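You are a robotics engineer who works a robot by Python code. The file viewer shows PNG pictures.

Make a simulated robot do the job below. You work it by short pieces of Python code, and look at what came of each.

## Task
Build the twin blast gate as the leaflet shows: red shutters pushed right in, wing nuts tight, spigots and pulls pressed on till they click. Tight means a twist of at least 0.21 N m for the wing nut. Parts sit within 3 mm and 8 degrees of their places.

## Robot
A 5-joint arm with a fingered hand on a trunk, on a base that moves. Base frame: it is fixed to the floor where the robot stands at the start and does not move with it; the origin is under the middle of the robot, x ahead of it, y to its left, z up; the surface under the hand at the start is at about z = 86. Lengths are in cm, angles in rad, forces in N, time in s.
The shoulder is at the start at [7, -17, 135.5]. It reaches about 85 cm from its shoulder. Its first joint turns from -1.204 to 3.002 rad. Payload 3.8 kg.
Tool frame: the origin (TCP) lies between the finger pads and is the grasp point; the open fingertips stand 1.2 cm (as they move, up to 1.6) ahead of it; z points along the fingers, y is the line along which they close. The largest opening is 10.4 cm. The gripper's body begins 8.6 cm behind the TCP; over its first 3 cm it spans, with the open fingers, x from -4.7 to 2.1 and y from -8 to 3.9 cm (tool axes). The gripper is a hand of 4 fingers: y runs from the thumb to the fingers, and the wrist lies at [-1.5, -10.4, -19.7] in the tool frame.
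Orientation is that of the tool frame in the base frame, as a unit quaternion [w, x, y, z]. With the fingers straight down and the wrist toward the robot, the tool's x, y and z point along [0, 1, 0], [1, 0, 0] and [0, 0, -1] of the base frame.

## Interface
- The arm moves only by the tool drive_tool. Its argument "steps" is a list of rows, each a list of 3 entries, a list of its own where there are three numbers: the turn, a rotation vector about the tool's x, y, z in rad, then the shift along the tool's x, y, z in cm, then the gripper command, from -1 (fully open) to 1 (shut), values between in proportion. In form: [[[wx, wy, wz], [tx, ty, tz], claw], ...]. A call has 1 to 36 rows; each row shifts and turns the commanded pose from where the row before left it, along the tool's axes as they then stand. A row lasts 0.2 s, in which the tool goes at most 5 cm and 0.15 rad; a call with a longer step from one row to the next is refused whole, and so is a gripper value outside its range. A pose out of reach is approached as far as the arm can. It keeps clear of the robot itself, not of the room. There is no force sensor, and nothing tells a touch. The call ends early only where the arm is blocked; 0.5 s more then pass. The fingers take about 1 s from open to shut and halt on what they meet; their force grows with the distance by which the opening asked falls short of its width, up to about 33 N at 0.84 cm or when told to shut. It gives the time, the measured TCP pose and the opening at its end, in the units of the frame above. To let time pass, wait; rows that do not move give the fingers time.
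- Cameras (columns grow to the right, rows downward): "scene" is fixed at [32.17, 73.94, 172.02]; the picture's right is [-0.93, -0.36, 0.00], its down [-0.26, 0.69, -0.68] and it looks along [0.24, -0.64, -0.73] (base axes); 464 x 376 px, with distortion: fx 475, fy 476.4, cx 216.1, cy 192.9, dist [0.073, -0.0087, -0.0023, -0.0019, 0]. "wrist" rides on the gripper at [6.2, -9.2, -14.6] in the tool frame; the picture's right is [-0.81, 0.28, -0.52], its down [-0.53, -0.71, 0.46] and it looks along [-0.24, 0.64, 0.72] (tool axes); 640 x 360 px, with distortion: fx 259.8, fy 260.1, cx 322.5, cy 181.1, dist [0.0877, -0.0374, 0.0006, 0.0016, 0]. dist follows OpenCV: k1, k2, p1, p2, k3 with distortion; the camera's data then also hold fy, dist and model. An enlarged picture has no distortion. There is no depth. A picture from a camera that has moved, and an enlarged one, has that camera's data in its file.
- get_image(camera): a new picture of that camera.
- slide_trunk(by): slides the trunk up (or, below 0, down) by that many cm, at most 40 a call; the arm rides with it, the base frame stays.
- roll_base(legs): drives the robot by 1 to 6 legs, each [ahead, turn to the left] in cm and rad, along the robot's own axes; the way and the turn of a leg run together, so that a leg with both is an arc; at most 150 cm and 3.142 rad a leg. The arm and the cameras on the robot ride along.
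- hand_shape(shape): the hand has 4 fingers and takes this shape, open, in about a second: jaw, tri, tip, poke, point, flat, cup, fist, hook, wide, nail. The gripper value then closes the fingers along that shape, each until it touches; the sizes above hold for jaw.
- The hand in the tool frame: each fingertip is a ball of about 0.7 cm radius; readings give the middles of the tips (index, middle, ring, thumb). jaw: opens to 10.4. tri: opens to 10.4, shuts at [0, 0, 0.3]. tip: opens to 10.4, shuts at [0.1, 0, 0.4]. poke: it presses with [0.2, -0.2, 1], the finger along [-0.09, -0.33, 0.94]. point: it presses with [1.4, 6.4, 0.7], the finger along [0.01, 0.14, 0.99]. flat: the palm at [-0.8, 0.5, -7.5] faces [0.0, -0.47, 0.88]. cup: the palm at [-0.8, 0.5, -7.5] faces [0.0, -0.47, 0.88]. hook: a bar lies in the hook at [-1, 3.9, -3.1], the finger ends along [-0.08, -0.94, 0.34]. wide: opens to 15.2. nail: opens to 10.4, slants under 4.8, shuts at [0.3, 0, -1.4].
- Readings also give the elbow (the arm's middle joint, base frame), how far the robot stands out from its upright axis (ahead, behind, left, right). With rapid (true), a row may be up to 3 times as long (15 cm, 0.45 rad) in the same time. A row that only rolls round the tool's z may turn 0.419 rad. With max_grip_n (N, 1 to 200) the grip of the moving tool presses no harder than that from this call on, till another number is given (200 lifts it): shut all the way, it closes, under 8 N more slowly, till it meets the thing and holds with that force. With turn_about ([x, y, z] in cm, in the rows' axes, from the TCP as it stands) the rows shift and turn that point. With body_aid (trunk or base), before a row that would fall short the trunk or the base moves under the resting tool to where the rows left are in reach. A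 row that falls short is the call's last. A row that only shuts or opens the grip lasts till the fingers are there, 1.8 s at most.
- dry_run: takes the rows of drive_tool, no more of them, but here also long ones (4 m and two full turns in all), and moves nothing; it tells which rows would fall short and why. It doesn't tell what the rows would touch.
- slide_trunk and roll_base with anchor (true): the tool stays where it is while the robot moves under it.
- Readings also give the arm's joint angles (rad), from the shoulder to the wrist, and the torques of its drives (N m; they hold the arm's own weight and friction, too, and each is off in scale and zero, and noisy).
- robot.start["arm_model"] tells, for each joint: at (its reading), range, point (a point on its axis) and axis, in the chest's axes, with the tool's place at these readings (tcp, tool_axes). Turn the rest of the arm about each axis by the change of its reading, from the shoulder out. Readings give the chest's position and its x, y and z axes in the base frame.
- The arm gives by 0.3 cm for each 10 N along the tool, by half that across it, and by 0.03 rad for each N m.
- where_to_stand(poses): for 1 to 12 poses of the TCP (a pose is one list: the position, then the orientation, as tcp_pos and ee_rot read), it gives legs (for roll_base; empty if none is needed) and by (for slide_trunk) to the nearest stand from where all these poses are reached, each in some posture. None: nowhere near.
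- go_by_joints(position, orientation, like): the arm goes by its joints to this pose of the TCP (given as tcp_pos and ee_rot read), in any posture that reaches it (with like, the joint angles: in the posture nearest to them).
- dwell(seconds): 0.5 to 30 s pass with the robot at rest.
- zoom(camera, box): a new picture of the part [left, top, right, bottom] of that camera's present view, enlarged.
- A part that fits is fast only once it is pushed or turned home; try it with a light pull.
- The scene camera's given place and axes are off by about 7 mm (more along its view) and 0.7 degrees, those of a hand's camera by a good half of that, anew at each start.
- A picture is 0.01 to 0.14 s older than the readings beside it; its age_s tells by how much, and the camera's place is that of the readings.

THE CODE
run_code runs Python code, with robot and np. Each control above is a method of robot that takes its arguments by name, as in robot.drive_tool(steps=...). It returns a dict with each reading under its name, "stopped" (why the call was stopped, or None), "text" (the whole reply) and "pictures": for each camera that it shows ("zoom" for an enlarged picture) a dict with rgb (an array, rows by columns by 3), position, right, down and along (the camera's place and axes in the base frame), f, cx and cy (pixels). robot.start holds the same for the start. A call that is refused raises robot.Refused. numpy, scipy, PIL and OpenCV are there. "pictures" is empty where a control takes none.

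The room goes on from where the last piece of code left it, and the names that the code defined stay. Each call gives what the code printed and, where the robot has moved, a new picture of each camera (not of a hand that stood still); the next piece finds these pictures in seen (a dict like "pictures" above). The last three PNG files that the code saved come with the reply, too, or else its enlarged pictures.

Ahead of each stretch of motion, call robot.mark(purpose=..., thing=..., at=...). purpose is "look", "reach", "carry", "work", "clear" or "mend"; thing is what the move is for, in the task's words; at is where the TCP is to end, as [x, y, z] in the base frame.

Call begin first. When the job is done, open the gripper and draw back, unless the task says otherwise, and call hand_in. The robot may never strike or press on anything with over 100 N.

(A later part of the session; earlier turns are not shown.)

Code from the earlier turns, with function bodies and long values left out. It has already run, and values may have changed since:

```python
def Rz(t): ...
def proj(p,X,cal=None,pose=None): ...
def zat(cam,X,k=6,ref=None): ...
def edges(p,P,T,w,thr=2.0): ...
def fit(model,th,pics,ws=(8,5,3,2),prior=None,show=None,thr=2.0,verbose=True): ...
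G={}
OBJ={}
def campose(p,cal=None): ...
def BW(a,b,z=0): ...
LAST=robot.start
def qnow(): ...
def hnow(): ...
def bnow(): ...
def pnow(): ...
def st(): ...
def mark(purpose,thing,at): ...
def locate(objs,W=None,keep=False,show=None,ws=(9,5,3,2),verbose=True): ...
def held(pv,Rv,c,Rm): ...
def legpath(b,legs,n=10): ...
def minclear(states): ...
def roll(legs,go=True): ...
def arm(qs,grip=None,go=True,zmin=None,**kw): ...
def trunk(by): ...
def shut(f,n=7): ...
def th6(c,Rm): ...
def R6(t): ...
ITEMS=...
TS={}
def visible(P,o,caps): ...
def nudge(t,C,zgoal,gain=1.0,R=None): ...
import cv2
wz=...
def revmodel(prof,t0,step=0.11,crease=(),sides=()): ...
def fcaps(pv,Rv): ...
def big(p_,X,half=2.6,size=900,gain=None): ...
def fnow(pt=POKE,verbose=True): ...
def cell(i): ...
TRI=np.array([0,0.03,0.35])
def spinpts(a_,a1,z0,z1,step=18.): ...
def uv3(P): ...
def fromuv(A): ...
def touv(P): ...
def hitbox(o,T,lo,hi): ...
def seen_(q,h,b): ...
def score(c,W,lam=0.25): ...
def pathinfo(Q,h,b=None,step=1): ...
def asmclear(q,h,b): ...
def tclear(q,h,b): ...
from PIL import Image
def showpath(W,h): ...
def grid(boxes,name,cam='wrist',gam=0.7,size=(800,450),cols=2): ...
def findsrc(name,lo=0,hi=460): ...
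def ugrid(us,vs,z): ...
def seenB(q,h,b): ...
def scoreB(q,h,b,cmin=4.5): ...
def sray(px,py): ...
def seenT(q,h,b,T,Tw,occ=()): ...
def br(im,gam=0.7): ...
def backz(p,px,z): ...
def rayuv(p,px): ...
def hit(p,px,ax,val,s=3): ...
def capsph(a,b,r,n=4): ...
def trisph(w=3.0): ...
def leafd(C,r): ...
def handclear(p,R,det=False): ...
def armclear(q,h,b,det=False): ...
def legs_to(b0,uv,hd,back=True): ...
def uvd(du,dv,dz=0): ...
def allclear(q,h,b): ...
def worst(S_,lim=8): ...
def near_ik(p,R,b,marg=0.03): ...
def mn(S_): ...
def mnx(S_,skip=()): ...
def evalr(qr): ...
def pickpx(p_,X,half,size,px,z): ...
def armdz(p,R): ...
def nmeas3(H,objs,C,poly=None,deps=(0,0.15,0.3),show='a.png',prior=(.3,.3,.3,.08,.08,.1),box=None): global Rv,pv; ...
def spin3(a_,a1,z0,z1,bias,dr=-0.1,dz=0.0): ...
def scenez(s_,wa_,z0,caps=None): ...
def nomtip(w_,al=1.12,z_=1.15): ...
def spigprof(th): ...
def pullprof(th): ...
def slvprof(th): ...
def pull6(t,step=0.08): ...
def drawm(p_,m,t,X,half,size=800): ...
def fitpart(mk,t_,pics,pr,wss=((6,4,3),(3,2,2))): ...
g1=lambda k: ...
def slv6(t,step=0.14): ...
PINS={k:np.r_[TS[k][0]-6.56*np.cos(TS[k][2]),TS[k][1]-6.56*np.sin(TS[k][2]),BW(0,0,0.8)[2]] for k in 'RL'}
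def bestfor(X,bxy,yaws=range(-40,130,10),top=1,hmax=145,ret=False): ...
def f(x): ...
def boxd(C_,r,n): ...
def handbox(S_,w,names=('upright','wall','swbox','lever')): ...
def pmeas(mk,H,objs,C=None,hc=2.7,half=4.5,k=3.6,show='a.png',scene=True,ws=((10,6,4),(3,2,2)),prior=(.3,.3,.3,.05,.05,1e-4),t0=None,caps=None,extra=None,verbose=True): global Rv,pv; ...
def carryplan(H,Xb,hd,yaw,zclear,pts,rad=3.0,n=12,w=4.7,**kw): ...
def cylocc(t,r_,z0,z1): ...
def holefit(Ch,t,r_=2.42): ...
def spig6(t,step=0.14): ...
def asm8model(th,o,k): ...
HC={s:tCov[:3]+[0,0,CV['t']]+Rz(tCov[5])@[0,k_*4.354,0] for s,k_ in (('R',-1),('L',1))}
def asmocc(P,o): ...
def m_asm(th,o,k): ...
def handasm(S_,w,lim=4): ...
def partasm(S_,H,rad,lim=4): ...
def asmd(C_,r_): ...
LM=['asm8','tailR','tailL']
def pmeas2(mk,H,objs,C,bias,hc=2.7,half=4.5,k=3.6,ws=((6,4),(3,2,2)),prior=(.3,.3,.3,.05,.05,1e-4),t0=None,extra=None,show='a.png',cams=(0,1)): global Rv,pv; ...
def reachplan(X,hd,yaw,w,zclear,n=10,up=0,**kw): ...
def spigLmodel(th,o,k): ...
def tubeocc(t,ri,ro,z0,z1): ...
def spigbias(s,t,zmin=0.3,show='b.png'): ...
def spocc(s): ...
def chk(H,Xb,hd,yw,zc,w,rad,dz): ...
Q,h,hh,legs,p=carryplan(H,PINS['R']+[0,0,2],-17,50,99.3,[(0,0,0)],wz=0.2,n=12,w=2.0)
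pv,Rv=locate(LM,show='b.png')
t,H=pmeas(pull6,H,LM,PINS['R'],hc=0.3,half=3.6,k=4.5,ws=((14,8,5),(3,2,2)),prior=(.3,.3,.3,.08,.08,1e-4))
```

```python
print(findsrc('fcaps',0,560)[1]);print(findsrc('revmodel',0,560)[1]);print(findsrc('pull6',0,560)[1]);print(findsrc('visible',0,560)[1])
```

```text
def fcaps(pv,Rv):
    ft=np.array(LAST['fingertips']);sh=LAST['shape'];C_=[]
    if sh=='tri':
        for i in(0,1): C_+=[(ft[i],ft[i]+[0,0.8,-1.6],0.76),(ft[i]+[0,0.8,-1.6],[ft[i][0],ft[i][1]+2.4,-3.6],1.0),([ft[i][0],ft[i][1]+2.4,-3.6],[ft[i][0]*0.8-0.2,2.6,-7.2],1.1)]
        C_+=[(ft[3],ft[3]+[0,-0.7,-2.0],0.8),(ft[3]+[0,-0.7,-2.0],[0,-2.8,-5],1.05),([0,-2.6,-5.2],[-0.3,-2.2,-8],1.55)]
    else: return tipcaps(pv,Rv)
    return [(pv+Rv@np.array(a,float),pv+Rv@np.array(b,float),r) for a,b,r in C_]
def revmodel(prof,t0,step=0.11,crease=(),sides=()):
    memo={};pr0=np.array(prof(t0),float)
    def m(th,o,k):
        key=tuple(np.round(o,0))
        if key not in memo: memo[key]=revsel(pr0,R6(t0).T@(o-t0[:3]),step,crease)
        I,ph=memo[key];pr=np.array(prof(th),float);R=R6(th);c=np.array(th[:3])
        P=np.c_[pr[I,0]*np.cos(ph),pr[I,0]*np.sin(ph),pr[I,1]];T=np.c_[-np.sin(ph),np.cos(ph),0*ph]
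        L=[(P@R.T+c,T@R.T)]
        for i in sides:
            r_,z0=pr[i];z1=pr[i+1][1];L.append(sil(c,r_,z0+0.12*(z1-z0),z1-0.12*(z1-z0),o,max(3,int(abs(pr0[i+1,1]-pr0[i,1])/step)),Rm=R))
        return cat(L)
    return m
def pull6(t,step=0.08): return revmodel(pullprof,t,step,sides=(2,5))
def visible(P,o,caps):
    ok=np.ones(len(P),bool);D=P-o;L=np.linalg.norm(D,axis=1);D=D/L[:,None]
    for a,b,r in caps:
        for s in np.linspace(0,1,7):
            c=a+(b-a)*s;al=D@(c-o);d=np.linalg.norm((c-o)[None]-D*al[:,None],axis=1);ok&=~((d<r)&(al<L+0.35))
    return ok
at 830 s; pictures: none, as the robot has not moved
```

```python
PIND=[0.3,0.72,1.0,0.19]
def pinprof(th):
    r_,z1,z2,r2=th[6:10] if len(th)>6 else PIND
    return [(0,0),(r_,0),(r_,z1),(0.5*(r_+r2)+0.025,0.5*(z1+z2)+0.03),(r2,z2),(0,z2)]
def pinbias(s,t=None,free=False,show='b.png',cams=(0,1),zmax=9):
    out=[];ims=[];tp=np.r_[PINS[s],0,0,0];X=tp[:3]+[0,0,0.5];pics=[(wz(locate.W,X,6) if i==0 else zat('scene',X,6)) for i in cams]
    if free:
        t0=np.r_[tp,PIND];m=revmodel(pinprof,t0,0.035,sides=(1,))
        def mm(th,o,i): return m(np.r_[tp[:3]+[th[2*i],th[2*i+1],0],0,0,0,th[4:]],o,i)
        th=fit(mm,np.r_[0,0,0,0,PIND],pics,ws=(12,7,4,3,2),prior=[.3]*4+[.03,.1,.05,.05]);PIND[:]=list(th[4:]);print(PIND)
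    for p_ in pics:
        o=campose(p_)[0];P0,T=revmodel(pinprof,tp,0.035,sides=(1,))(tp,o,0);k=visible(P0,o,fcaps(pv,Rv))&(P0[:,2]<tp[2]+zmax)
        if t is not None: k&=cylocc(t,0.88,-0.08,1.6)(P0,o)&cylocc(t,1.33,1.4,2.6)(P0,o)
        if k.sum()<6: out.append(None);continue
        th=fit(lambda th,o,i:(P0[k]+[th[0],th[1],0],T[k]),[0,0],[p_],ws=(10,6,3,2),prior=[.2,.2],verbose=True);out.append((Rz(G['ba']).T@np.r_[th,0])[:2].round(3))
        im,M=big(p_,X,1.6,700)
        for u_,v_ in proj(p_,P0[k][fit.obs[0][2]]+np.r_[th,0])@M[:,:2].T+M[:,2]: cv2.circle(im,(int(u_),int(v_)),2,(0,255,0),-1)
        ims.append(im)
    if ims: Image.fromarray(np.hstack(ims)).save(show)
    print('bias',out);return out
BIAS=pinbias('R',t,free=True)
def pullmeas(H,C,bias,objs=LM,t0=None,ws=((12,7,4),(3,2,2)),prior=(.3,.3,.3,.06,.06,1e-4),show='a.png',cams=(0,1)):
    global pv,Rv
    if objs: pv,Rv=locate(objs,verbose=False)
    W=locate.W;A=Rz(G['ba']);B=[A@np.r_[bias[i][:2],0] for i in cams]
    t=th6(pv+Rv@H[0],Rv@H[1]) if t0 is None else np.array(t0,float);X=t[:3]+[0,0,0.8]
    pics=[(wz(W,X,5.5) if i==0 else zat('scene',X,6)) for i in cams];cp=fcaps(pv,Rv);ow=campose(wz(W,X,5.5))[0] if 0 in cams else None
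    for w_ in ws:
        m1=pull6(t);ms=[]
        for i,p_ in zip(cams,pics):
            o=campose(p_)[0];P,T=m1(t,o,0);ms.append(visible(P,o,[(a,b,r_*(0.93 if j==6 else 0.8)) for j,(a,b,r_) in enumerate(cp) if j in(6,7)]) if i==0 else visible(P,o,cp))
        def m(th,o,i): P,T=m1(th,o,i);return P[ms[i]]+B[i],T[ms[i]]
        t=fit(m,t,pics,ws=w_,prior=list(prior),verbose=(w_==ws[-1]))
    ims=[]
    for i,(p_,(E,nn,ok)) in enumerate(zip(pics,fit.obs)):
        im,M=big(p_,X,2.8,800);P,_=m(t,campose(p_)[0],i)
        for u_,v_ in proj(p_,P[ok])@M[:,:2].T+M[:,2]: cv2.circle(im,(int(u_),int(v_)),2,(0,255,0),-1)
        ims.append(im)
    Image.fromarray(np.hstack(ims)).save(show)
    Hn=held(pv,Rv,t[:3],R6(t));print('tilt',np.degrees(A.T[:2,:2]@t[3:5]).round(1),'off',(A.T@(t[:3]-C)).round(3),'H',Hn[0].round(3),'n',[int(o[2].sum()) for o in fit.obs]);return t,Hn
t,H=pullmeas(H,PINS['R'],BIAS,objs=None)
```

```text
fit [-0.009 -0.002  0.02   0.025  0.296  0.816  0.834  0.073] n 188 med 0.11 inl 0.95
[np.float64(0.29593484897041117), np.float64(0.8162094926108725), np.float64(0.8337281031197746), np.float64(0.07321960245520019)]
fit [-0.011 -0.003] n 92 med 0.16 inl 0.96
fit [0.02  0.021] n 105 med 0.08 inl 0.99
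bias [array([-0.009, -0.007]), array([0.013, 0.026])]
fit [39.25  -7.727 95.278 -0.012  0.04   0.346] n 106 med 0.32 inl 0.81
tilt [-1.4  2. ] off [-0.192 -0.327  3.629] H [ 0.051 -0.137  2.186] n [27, 79]
at 830 s; pictures: b.png, a.png
```

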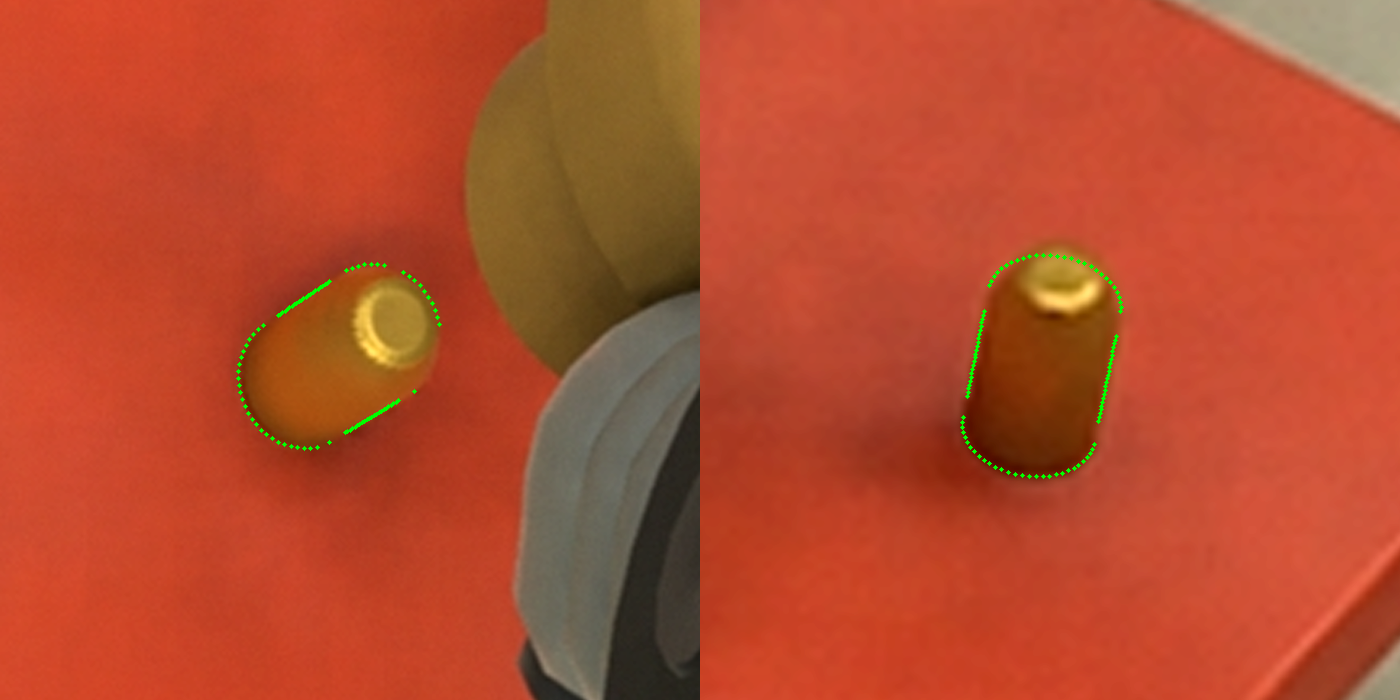

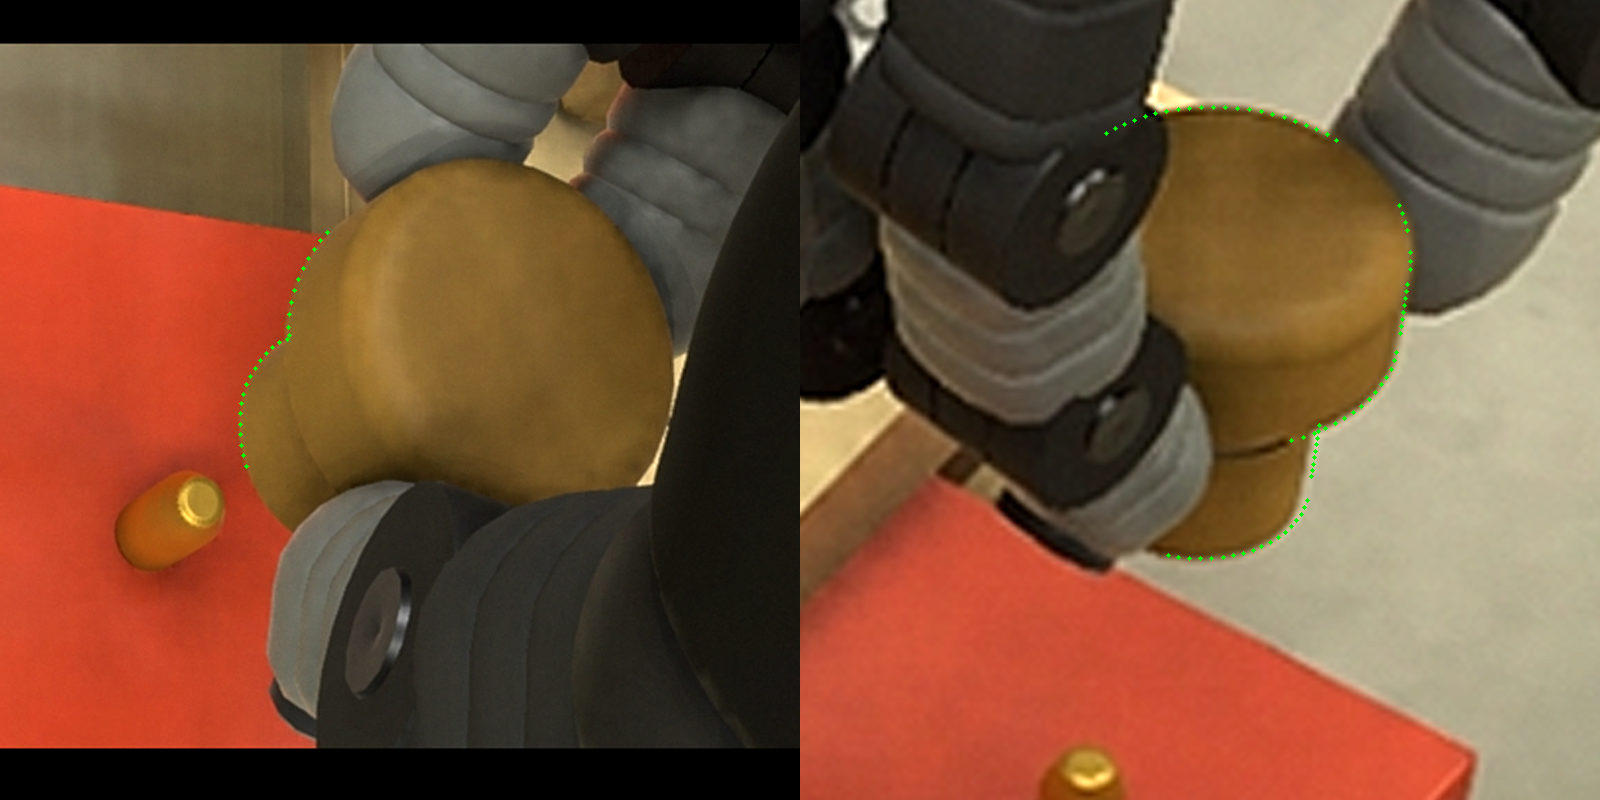

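```python
X=t[:3]+[0,0,0.8];p_=wz(locate.W,X,5.5);o=campose(p_)[0];P,T=pull6(t)(t,o,0);cp=fcaps(pv,Rv)
v6=visible(P,o,[cp[6]]);v7=visible(P,o,[cp[7]]);print(len(P),v6.sum(),v7.sum())
E,nn,ok=edges(p_,P,T,7,2.0)
im,M=big(p_,X,2.8,900)
for (u_,v_),a,b,c in zip(proj(p_,P)@M[:,:2].T+M[:,2],v6,v7,ok): cv2.circle(im,(int(u_),int(v_)),3,(0,255,0) if c else (255,0,255),-1 if a and b else 1)
Image.fromarray(im).save('a.png');print(findsrc('edges',0,600)[1])
```

```text
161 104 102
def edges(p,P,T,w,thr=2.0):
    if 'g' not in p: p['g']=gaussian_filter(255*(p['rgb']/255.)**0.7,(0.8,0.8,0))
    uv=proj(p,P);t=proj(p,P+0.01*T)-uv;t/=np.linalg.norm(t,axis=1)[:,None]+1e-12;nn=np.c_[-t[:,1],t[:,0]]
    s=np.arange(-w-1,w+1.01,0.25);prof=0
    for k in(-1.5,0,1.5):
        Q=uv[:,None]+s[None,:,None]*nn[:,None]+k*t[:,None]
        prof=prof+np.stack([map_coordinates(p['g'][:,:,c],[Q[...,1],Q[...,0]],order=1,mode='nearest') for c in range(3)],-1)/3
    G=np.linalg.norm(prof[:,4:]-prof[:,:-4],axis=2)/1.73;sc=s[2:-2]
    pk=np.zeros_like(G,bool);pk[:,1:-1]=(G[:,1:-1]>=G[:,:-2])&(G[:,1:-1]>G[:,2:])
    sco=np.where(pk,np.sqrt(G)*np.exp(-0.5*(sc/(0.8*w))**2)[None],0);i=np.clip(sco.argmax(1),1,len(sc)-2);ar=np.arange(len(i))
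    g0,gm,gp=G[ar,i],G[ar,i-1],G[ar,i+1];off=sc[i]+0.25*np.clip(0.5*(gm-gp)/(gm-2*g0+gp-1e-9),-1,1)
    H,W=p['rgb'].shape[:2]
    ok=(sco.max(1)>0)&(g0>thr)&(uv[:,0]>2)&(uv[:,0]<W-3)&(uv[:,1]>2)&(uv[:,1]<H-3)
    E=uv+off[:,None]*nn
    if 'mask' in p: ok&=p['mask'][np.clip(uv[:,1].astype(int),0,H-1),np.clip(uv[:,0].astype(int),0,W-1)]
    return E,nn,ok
at 830 s; pictures: a.png
```

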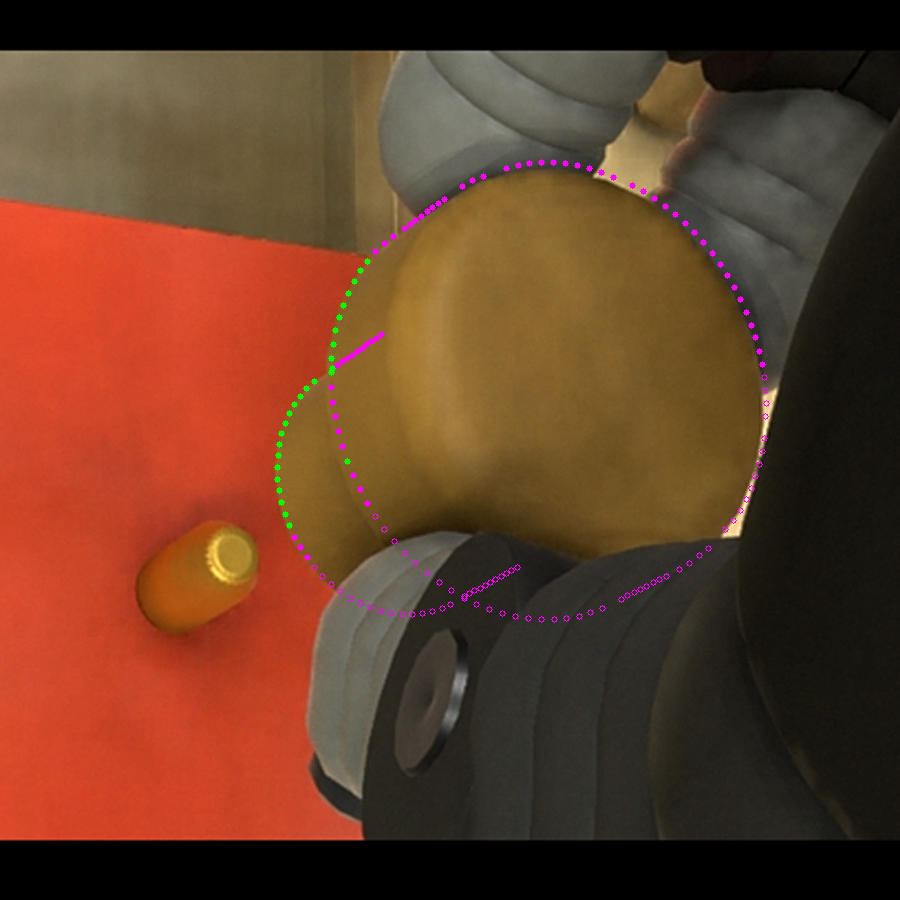

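```python
def pullmeas(H,C,bias,objs=LM,t0=None,ws=((12,7,4),(4,3,2),(2,2)),prior=(.3,.3,.3,.06,.06,1e-4),show='a.png',cams=(0,1),extra=None):
    global pv,Rv
    if objs: pv,Rv=locate(objs,verbose=False)
    W=locate.W;A=Rz(G['ba']);B=[A@np.r_[bias[i][:2],0] for i in cams]
    t=th6(pv+Rv@H[0],Rv@H[1]) if t0 is None else np.array(t0,float);X=t[:3]+[0,0,0.8]
    pics=[(wz(W,X,5.5) if i==0 else zat('scene',X,6)) for i in cams];cp=fcaps(pv,Rv)
    for p_ in pics: p_.pop('mask',None)
    for w_ in ws:
        m1=pull6(t);ms=[]
        for i,p_ in zip(cams,pics):
            o=campose(p_)[0];P,T=m1(t,o,0);k=visible(P,o,[(a,b,r_*(1.0 if j==6 else 0.9)) for j,(a,b,r_) in enumerate(cp) if j in(6,7)]) if i==0 else visible(P,o,[(a,b,r_*1.05) for a,b,r_ in cp])
            low=((P-t[:3])@R6(t))[:,2]<1.2;k&=~low|cylocc(t,1.28,1.5,2.4)(P,o)
            if extra is not None: k&=extra(P,o)
            ms.append(k)
        def m(th,o,i): P,T=m1(th,o,i);return P[ms[i]]+B[i],T[ms[i]]
        t=fit(m,t,pics,ws=w_,prior=list(prior),verbose=(w_==ws[-1]))
    ims=[]
    for i,(p_,(E,nn,ok)) in enumerate(zip(pics,fit.obs)):
        im,M=big(p_,X,2.8,800);P,_=m(t,campose(p_)[0],i)
        for u_,v_ in proj(p_,P[ok])@M[:,:2].T+M[:,2]: cv2.circle(im,(int(u_),int(v_)),2,(0,255,0),-1)
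        ims.append(im)
    Image.fromarray(np.hstack(ims)).save(show)
    Hn=held(pv,Rv,t[:3],R6(t));print('tilt',np.degrees(A.T[:2,:2]@t[3:5]).round(1),'off',(A.T@(t[:3]-C)).round(3),'H',Hn[0].round(3),'n',[int(o[2].sum()) for o in fit.obs]);return t,Hn
for H0 in ([0.03,-0.06,2.2],[-0.05,0,2.3],[0.0,-0.1,2.25]):
    t,H=pullmeas((np.array(H0),Rv.T),PINS['R'],BIAS,objs=None)
```

```text
fit [39.263 -7.723 95.259  0.002  0.023 -0.   ] n 150 med 0.37 inl 0.87
tilt [-0.3  1.3] off [-0.18 -0.32  3.61] H [ 0.043 -0.126  2.205] n [74, 76]
fit [39.27  -7.72  95.254  0.003  0.02  -0.   ] n 150 med 0.32 inl 0.99
tilt [-0.2  1.1] off [-0.174 -0.315  3.605] H [ 0.039 -0.119  2.21 ] n [75, 75]
fit [39.266 -7.724 95.25   0.001  0.025 -0.   ] n 148 med 0.41 inl 0.93
tilt [-0.4  1.4] off [-0.177 -0.319  3.602] H [ 0.04  -0.125  2.214] n [74, 74]
at 830 s; pictures: a.png
```

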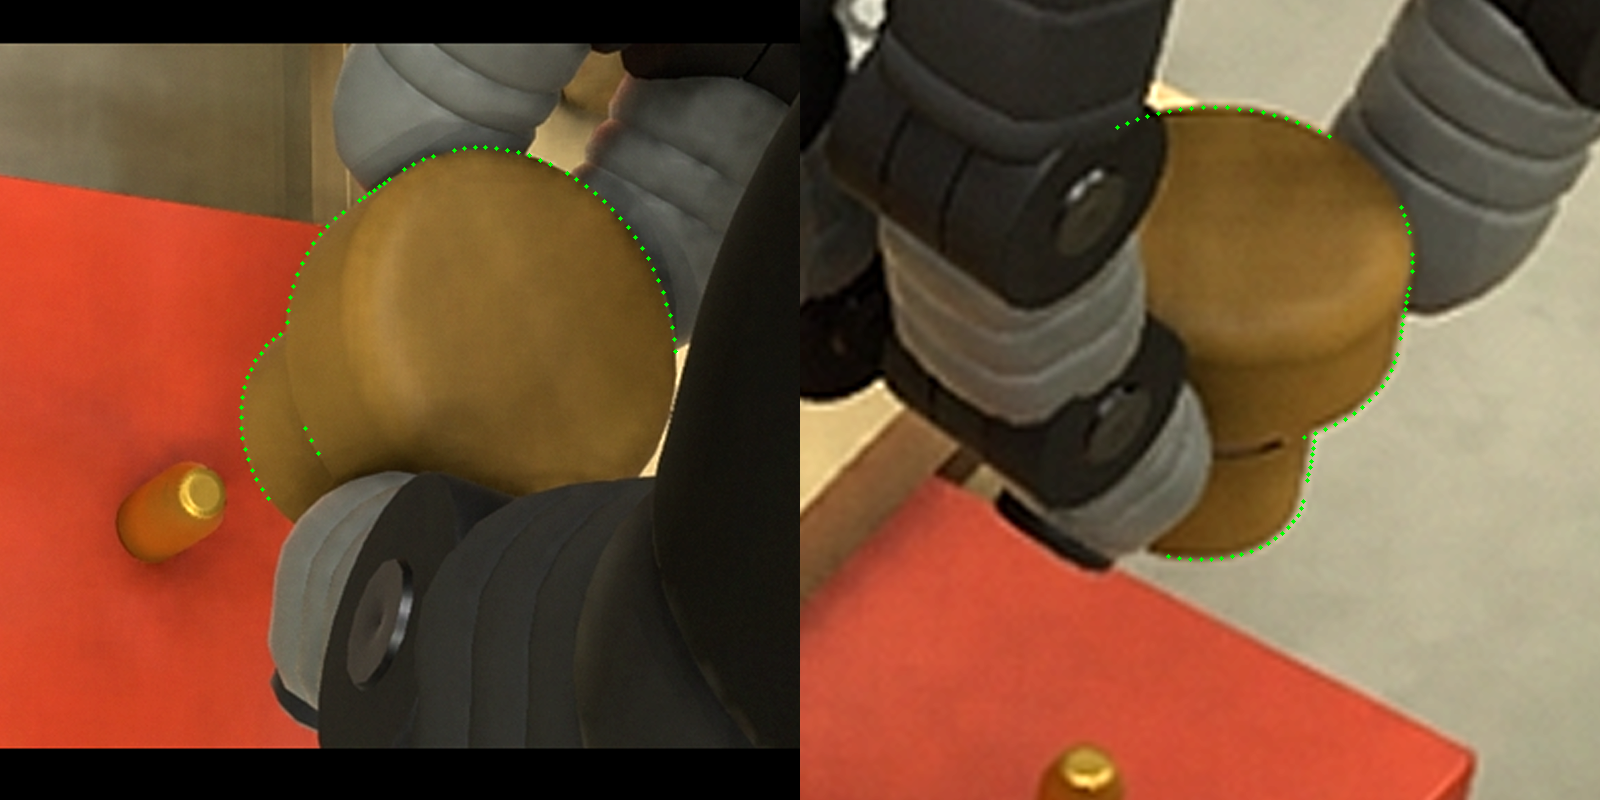

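```python
PIND[:]=[0.296,0.74,1.0,0.17]
nudge(t,PINS['R'],1.4)
t,H=pullmeas(H,PINS['R'],BIAS);B2=pinbias('R',t,zmax=0.6)
```

```text
t 831.8 tcp [39.61 -7.24 95.23] ypr [49.76  -0.108  0.039] w 1.83 q [-0.951  2.025  1.756  0.482  1.044] h 132.35 base [ 12.75   37.9   -17.308] moderr [-0.14   0.063  0.04 ] [0.    0.001 0.   ] tq [ 8.85  6.88 -0.49  0.27  0.2 ]
fit [39.491 -7.42  93.028  0.002  0.018 -0.   ] n 151 med 0.2 inl 0.95
tilt [-0.2  1. ] off [-0.057  0.04   1.379] H [ 0.04  -0.117  2.213] n [78, 73]
fit [-0.011 -0.002] n 10 med 0.1 inl 1.0
fit [0.02  0.021] n 56 med 0.19 inl 1.0
bias [array([-0.01 , -0.005]), array([0.012, 0.026])]
at 832 s; pictures: scene, wrist, a.png, b.png
```

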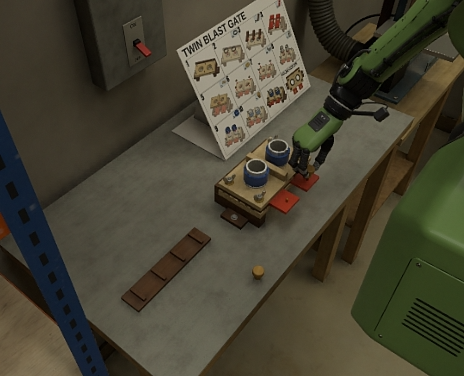

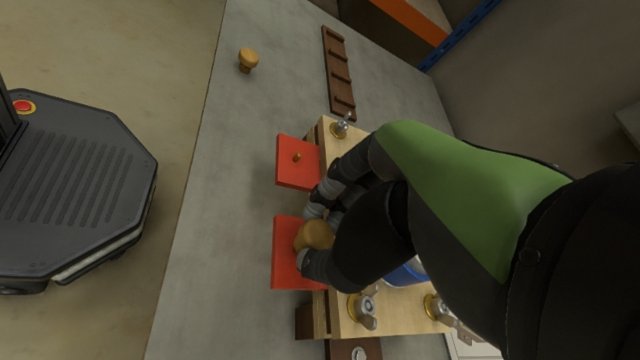

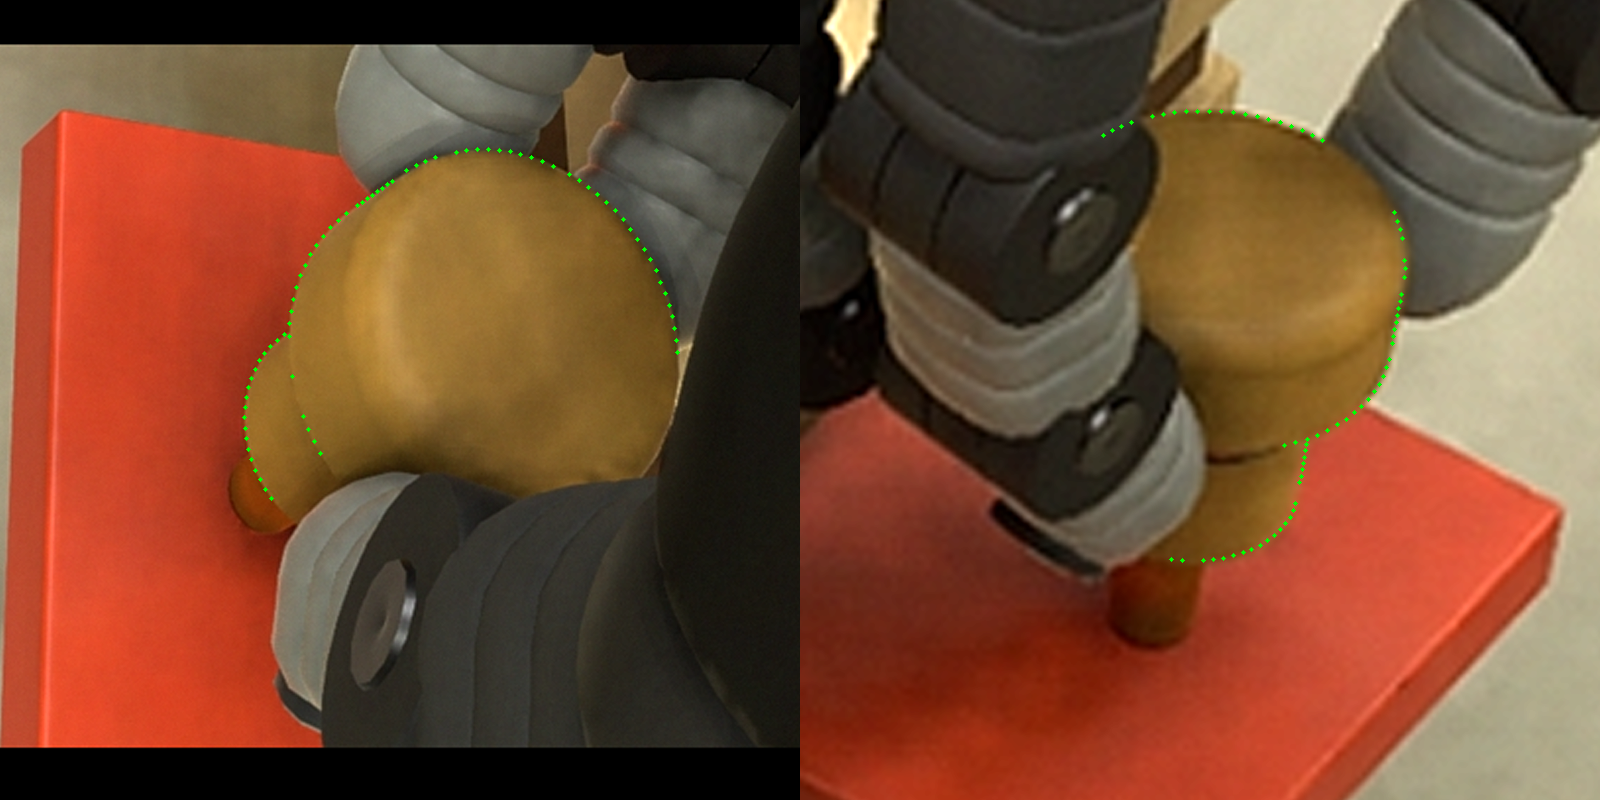

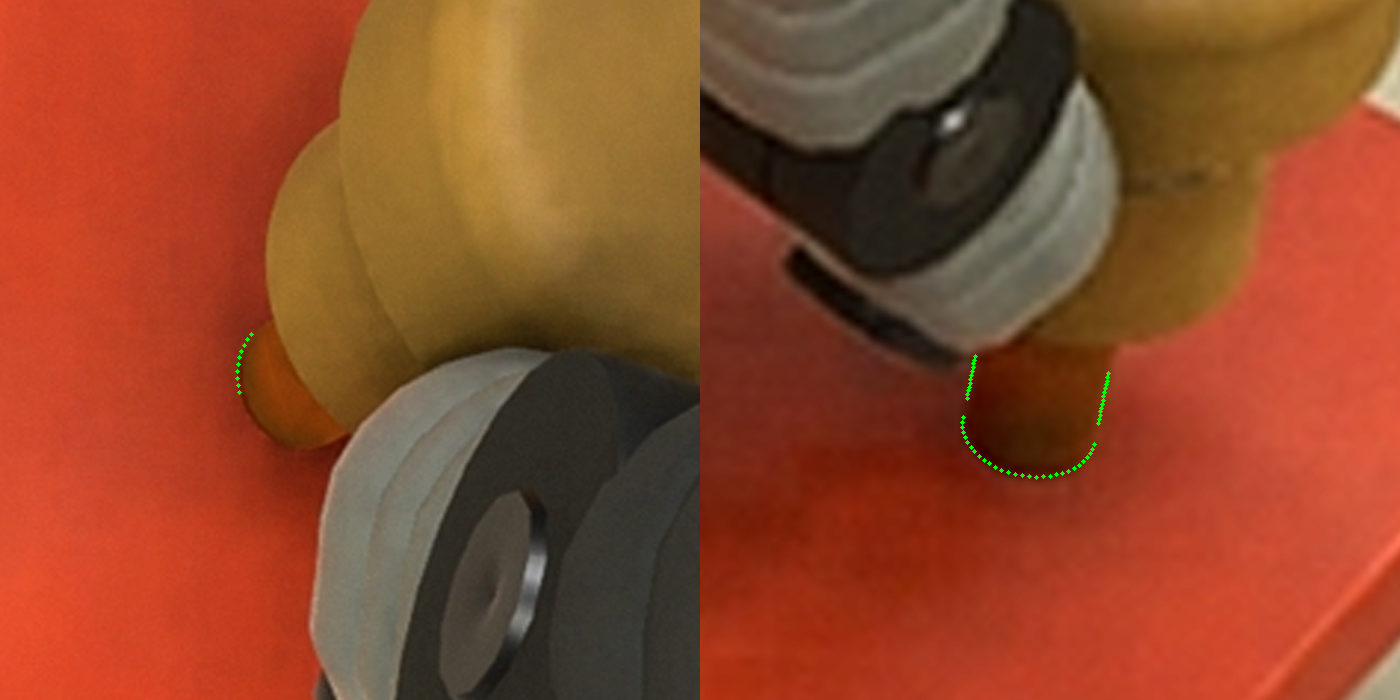

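```python
trunk(-0.8);st();fnow(TRI)
t,H=pullmeas(H,PINS['R'],BIAS)
```

```text
t 832.4 tcp [39.51 -7.43 94.26] ypr [49.76  -0.108  0.039] w 1.83 q [-0.953  2.023  1.756  0.482  1.044] h 131.7 base [ 12.66   37.79  -17.308] moderr [-0.048 -0.039 -0.195] [-0.002 -0.001  0.002] tq [ 9.79  7.96 -0.75  0.41  0.28]
F [0.6 0.1 1.9] |F| 2.0 dir 6 resid [-0.13  0.46 -0.02 -0.02  0.03]
fit [39.48  -7.52  92.14   0.013  0.009  0.001] n 159 med 0.31 inl 0.94
tilt [0.5 0.7] off [-0.037 -0.059  0.491] H [ 0.033 -0.151  2.171] n [85, 74]
at 832 s; pictures: scene, wrist, a.png
```

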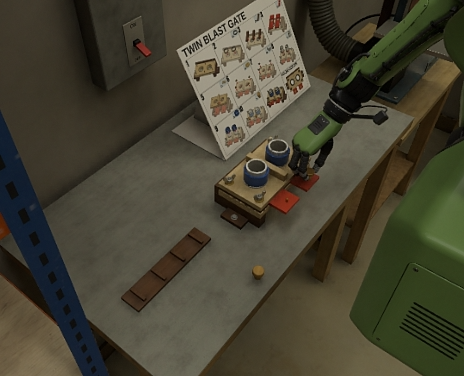

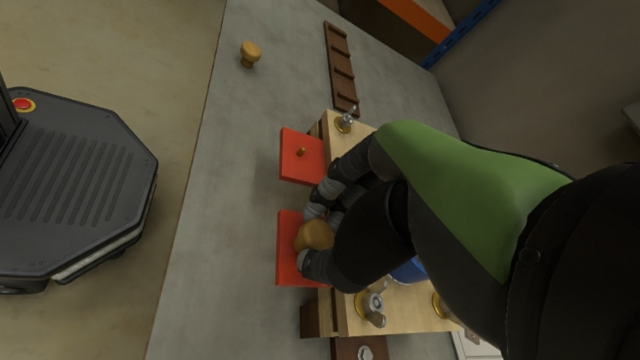

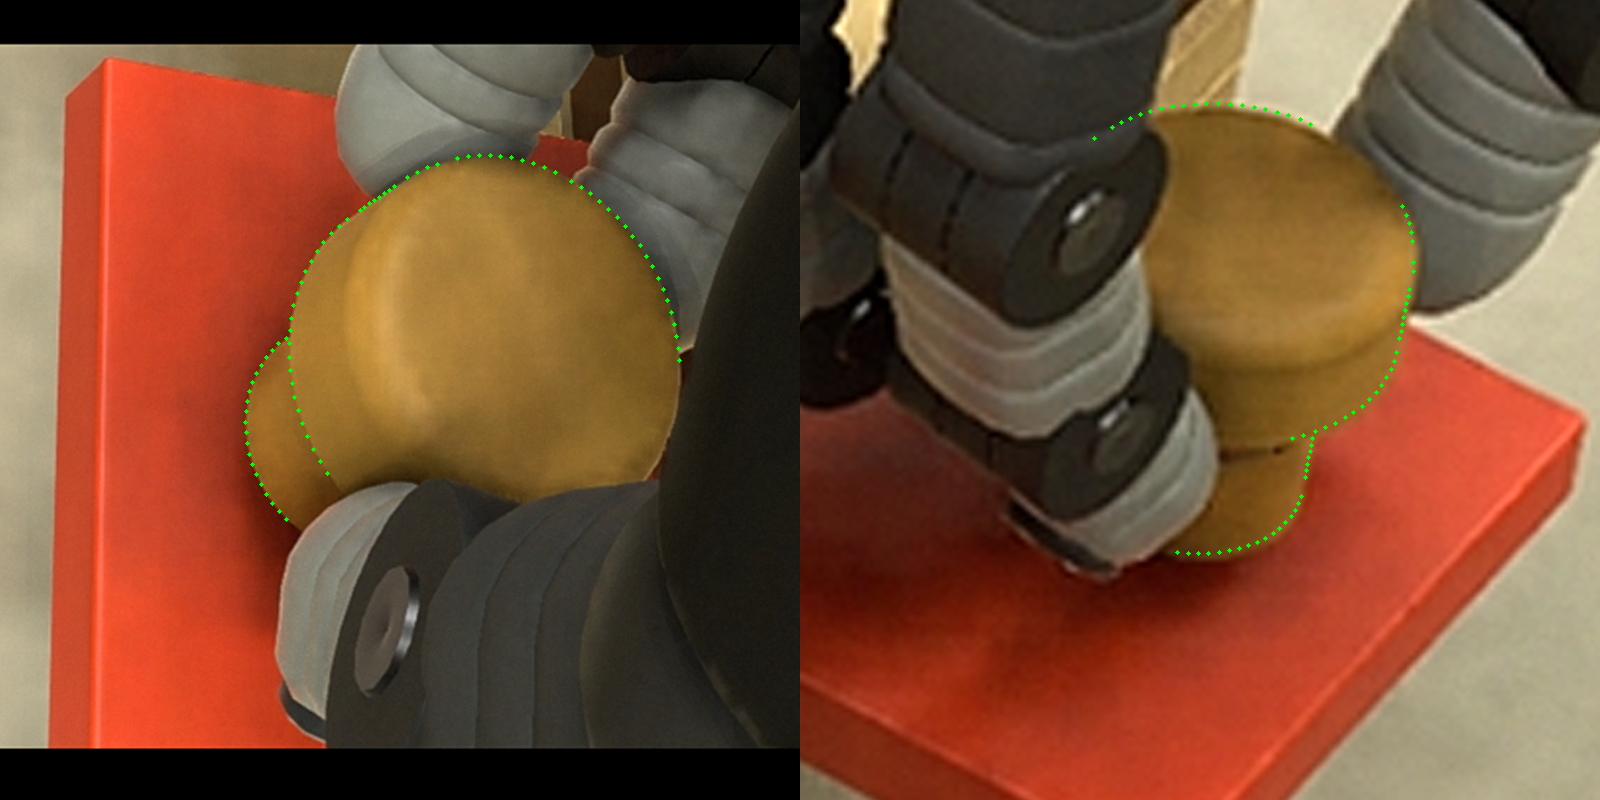

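```python
mark('work','pull',pnow()-[0,0,0.5])
shut(25,2)
trunk(-1.05);st();fnow(TRI)
t,H=pullmeas(H,PINS['R'],BIAS,t0=np.r_[PINS['R'],0,0,0])
Sb=zat('scene',PINS['R']+[0,0,1],6)
```

```text
t 834.1 tcp [39.57 -7.3  93.87] ypr [49.76  -0.147 -0.068] w 1.54 q [-0.946  2.03   1.754  0.487  1.051] h 130.6 base [ 12.43   37.96  -17.344] moderr [-0.053 -0.009  0.179] [-0.001 -0.001  0.001] tq [ 4.56  6.69 -0.84 -0.85  0.07]
F [  3.6   1.1 -17.2] |F| 17.6 dir 17 resid [-0.22  0.7  -0.04 -0.01  0.02]
fit [39.493 -7.478 91.763 -0.012  0.005  0.   ] n 144 med 0.32 inl 0.76
tilt [-0.7  0.1] off [-0.037 -0.016  0.115] H [ 0.105 -0.249  2.034] n [84, 60]
at 834 s; pictures: scene, wrist, a.png
```

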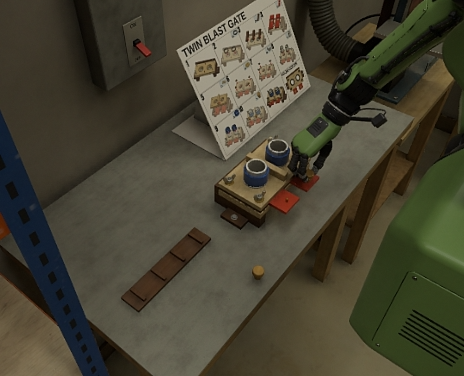

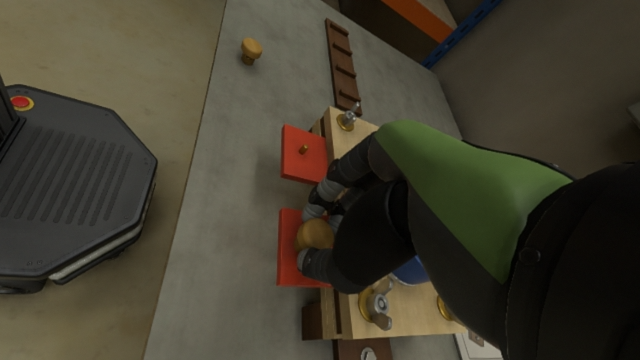

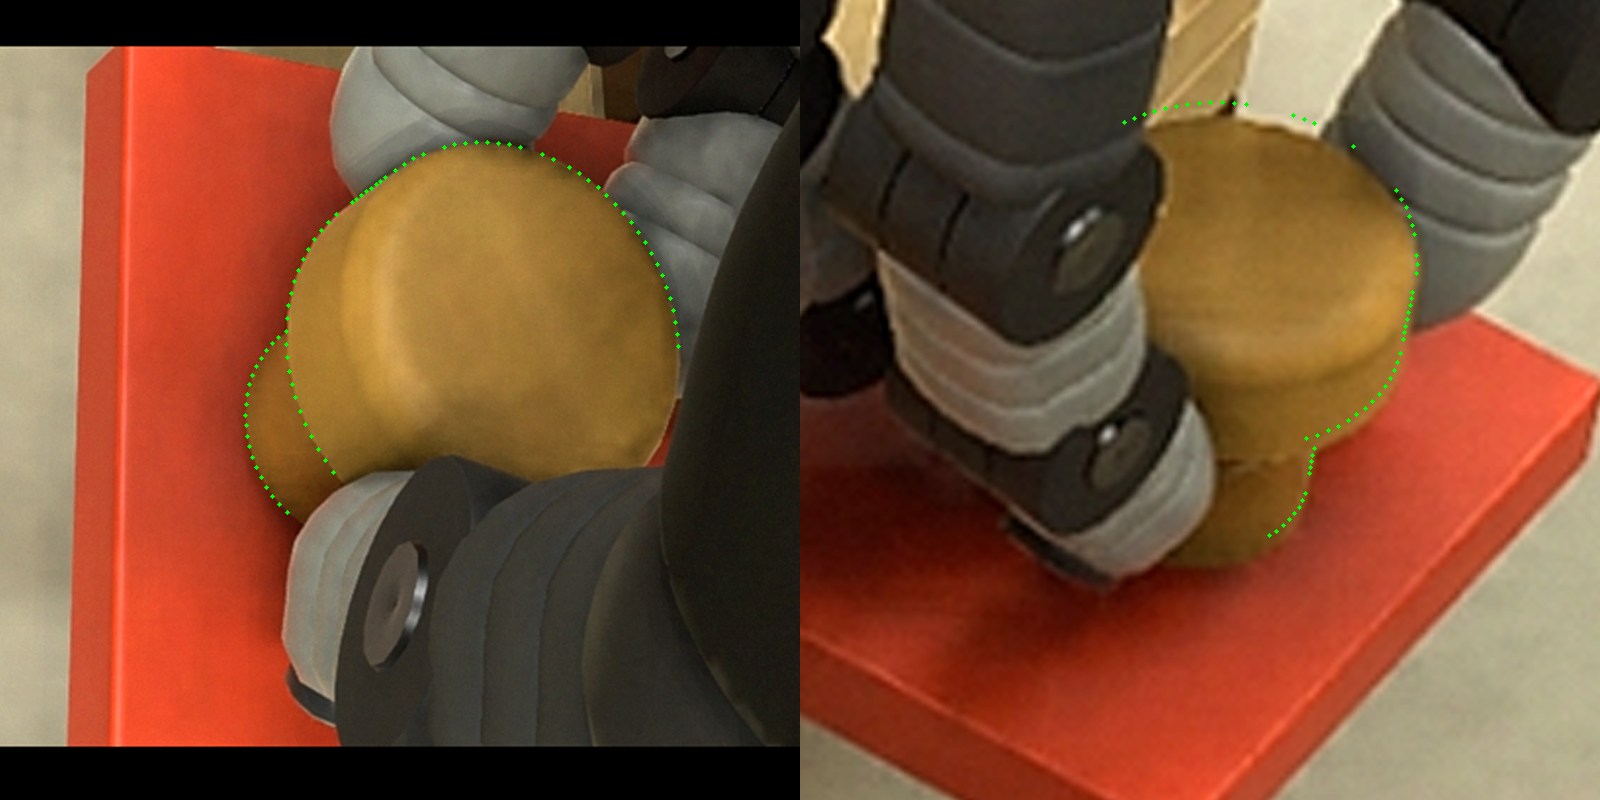

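```python
ts,_=pullmeas(H,PINS['R'],BIAS,objs=None,t0=np.r_[PINS['R'],0,0,0],cams=(1,),prior=(.01,.01,.3,.01,.01,1e-4),show='b.png')
assert ts[2]-PINS['R'][2]<0.08
trunk(0.65);fnow(TRI)
shut(3,2);st()
trunk(0.45);st();fnow(TRI)
Sc=zat('scene',PINS['R']+[0,0,1],6)
Image.fromarray(np.hstack([big(s,PINS['R']+[0,0,1],3.2,800)[0] for s in (Sb,Sc)])).save('a.png')
```

```text
fit [39.488 -7.477 91.604  0.006 -0.    -0.   ] n 74 med 0.14 inl 0.99
tilt [0.3 0.1] off [-0.042 -0.016 -0.044] H [ 0.109 -0.252  2.193] n [74]
F [ 0.3 -0.6  0.2] |F| 0.7 dir -66 resid [ 0.1  -0.35  0.02  0.01 -0.02]
t 835.6 tcp [39.74 -7.37 94.11] ypr [49.652 -0.323  0.119] w 1.45 q [-0.949  2.025  1.754  0.487  1.045] h 130.97 base [ 12.56   37.92  -17.302] moderr [ 0.126 -0.073  0.205] [ 0.002  0.    -0.003] tq [ 9.05  7.53 -0.58  0.29  0.28]
t 836.2 tcp [39.46 -7.3  94.36] ypr [49.652 -0.176  0.187] w 1.49 q [-0.951  2.023  1.756  0.483  1.044] h 131.64 base [ 12.71   37.95  -17.313] moderr [-0.206 -0.063 -0.105] [ 0.001  0.002 -0.001] tq [10.    7.78 -0.29  0.61  0.32]
F [0.7 1.  2.4] |F| 2.7 dir 57 resid [-0.03  0.19  0.01 -0.02  0.04]
at 836 s; pictures: scene, wrist, b.png, a.png
```

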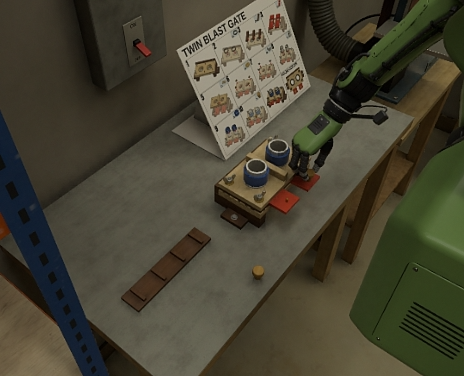

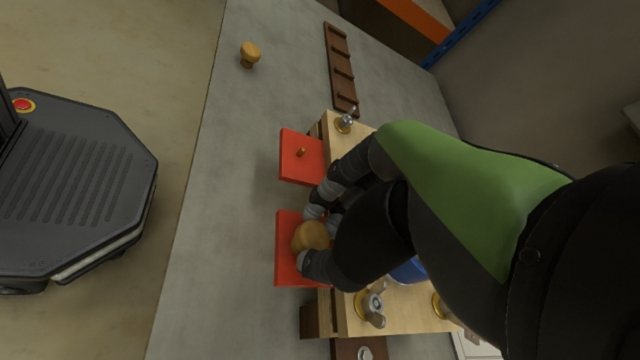

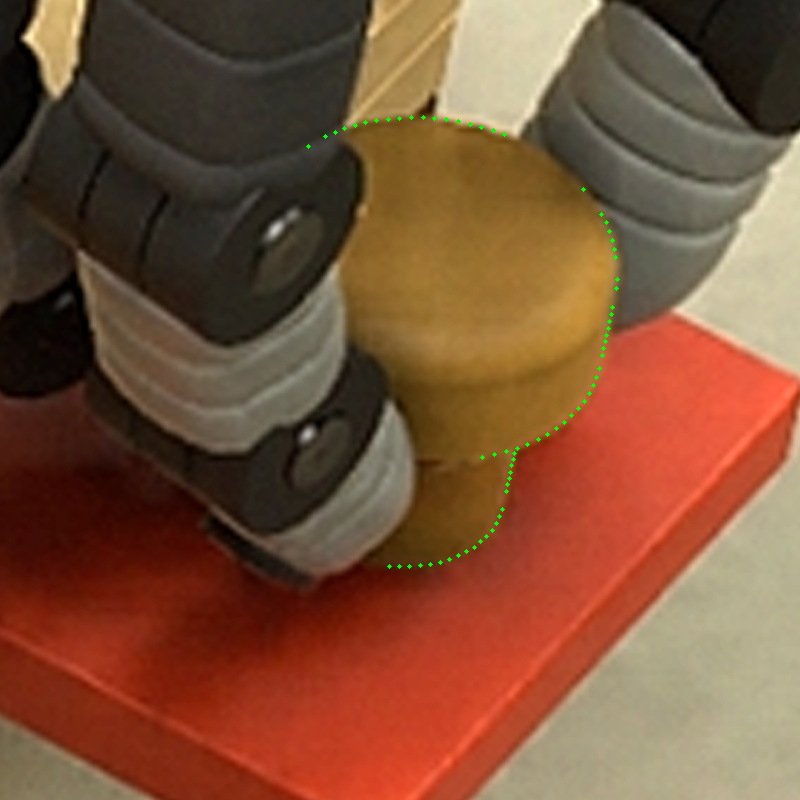

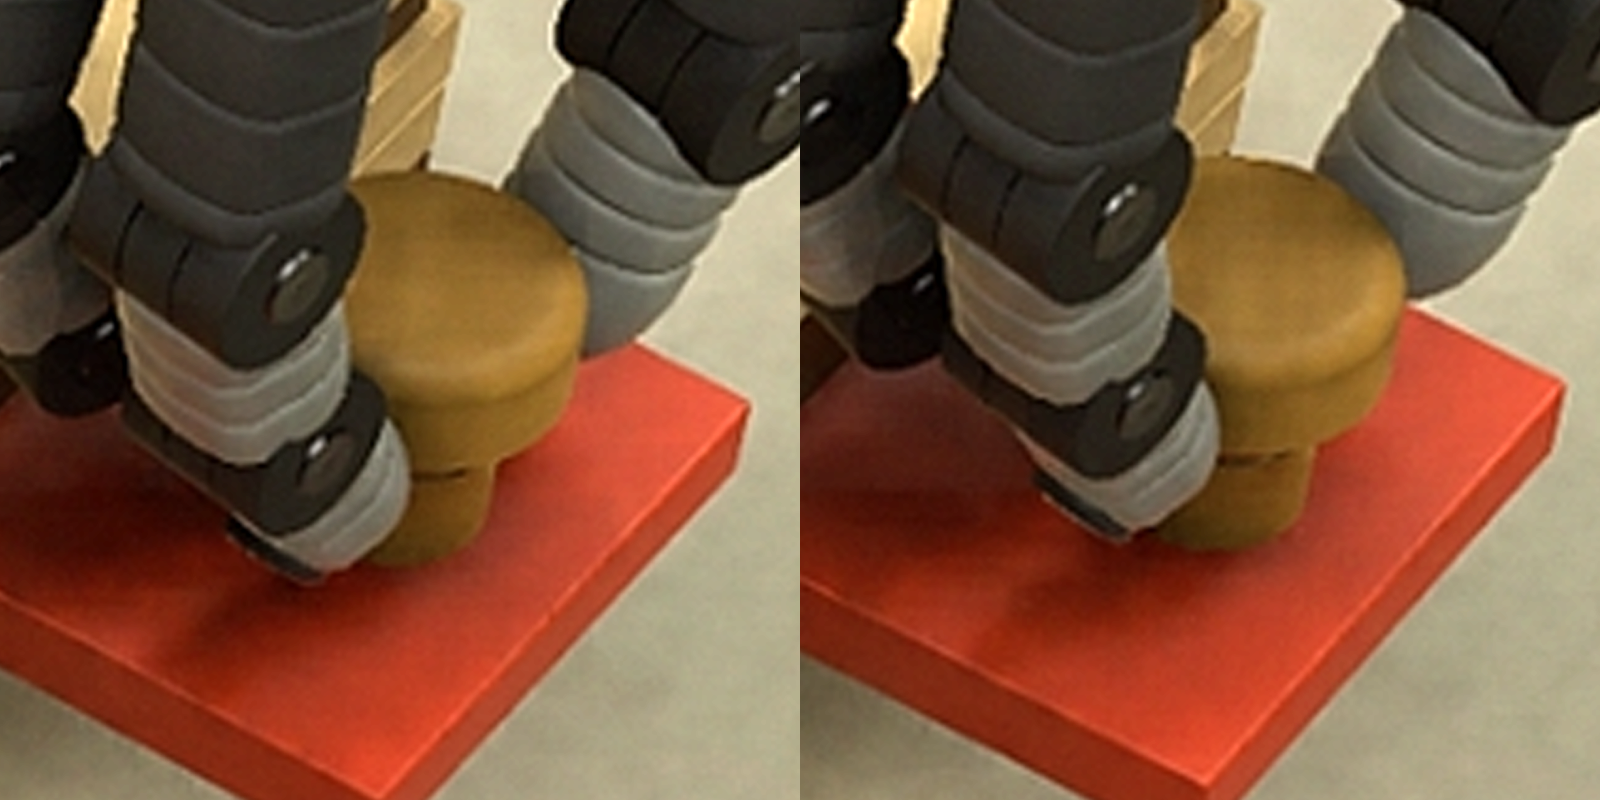

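```python
import inspect
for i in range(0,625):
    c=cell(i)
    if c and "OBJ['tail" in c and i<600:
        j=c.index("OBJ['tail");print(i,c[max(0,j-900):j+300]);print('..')
print({s:(Rz(G['ba']).T@(TS[s][:3]-BW(0,0,0))).round(3).tolist()+np.degrees(TS[s][3:6]).round(2).tolist() for s in TS})
```

```text
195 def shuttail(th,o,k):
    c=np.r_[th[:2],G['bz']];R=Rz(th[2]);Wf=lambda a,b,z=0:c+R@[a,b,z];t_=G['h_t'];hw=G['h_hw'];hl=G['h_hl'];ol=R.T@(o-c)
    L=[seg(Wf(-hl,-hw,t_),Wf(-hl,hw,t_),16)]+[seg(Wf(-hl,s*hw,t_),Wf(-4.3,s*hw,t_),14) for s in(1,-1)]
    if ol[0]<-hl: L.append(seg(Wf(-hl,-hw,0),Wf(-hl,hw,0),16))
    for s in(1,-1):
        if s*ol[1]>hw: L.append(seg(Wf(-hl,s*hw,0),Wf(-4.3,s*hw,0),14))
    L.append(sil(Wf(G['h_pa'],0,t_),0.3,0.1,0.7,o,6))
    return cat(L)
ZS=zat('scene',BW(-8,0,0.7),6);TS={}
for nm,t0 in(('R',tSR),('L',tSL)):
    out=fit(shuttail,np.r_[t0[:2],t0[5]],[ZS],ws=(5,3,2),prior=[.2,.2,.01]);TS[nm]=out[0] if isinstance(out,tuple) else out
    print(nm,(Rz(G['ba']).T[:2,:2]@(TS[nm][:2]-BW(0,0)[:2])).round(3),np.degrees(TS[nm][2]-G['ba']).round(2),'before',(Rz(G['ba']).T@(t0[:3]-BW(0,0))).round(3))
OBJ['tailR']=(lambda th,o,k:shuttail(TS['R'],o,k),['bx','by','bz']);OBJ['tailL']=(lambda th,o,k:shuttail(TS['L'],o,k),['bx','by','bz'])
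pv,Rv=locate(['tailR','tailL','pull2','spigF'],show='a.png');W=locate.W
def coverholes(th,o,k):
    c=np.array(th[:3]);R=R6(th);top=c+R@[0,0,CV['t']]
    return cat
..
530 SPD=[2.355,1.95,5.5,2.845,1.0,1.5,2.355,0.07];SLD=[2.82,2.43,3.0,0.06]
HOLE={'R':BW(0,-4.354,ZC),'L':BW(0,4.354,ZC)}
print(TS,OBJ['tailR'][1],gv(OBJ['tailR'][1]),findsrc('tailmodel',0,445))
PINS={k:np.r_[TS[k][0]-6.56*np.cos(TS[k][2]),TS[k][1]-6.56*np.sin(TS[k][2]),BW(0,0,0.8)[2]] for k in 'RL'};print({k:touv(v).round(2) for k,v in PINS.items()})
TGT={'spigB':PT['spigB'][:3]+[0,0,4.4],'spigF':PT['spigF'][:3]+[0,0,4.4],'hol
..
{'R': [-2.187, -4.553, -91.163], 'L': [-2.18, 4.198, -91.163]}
at 836 s; pictures: none, as the robot has not moved
```

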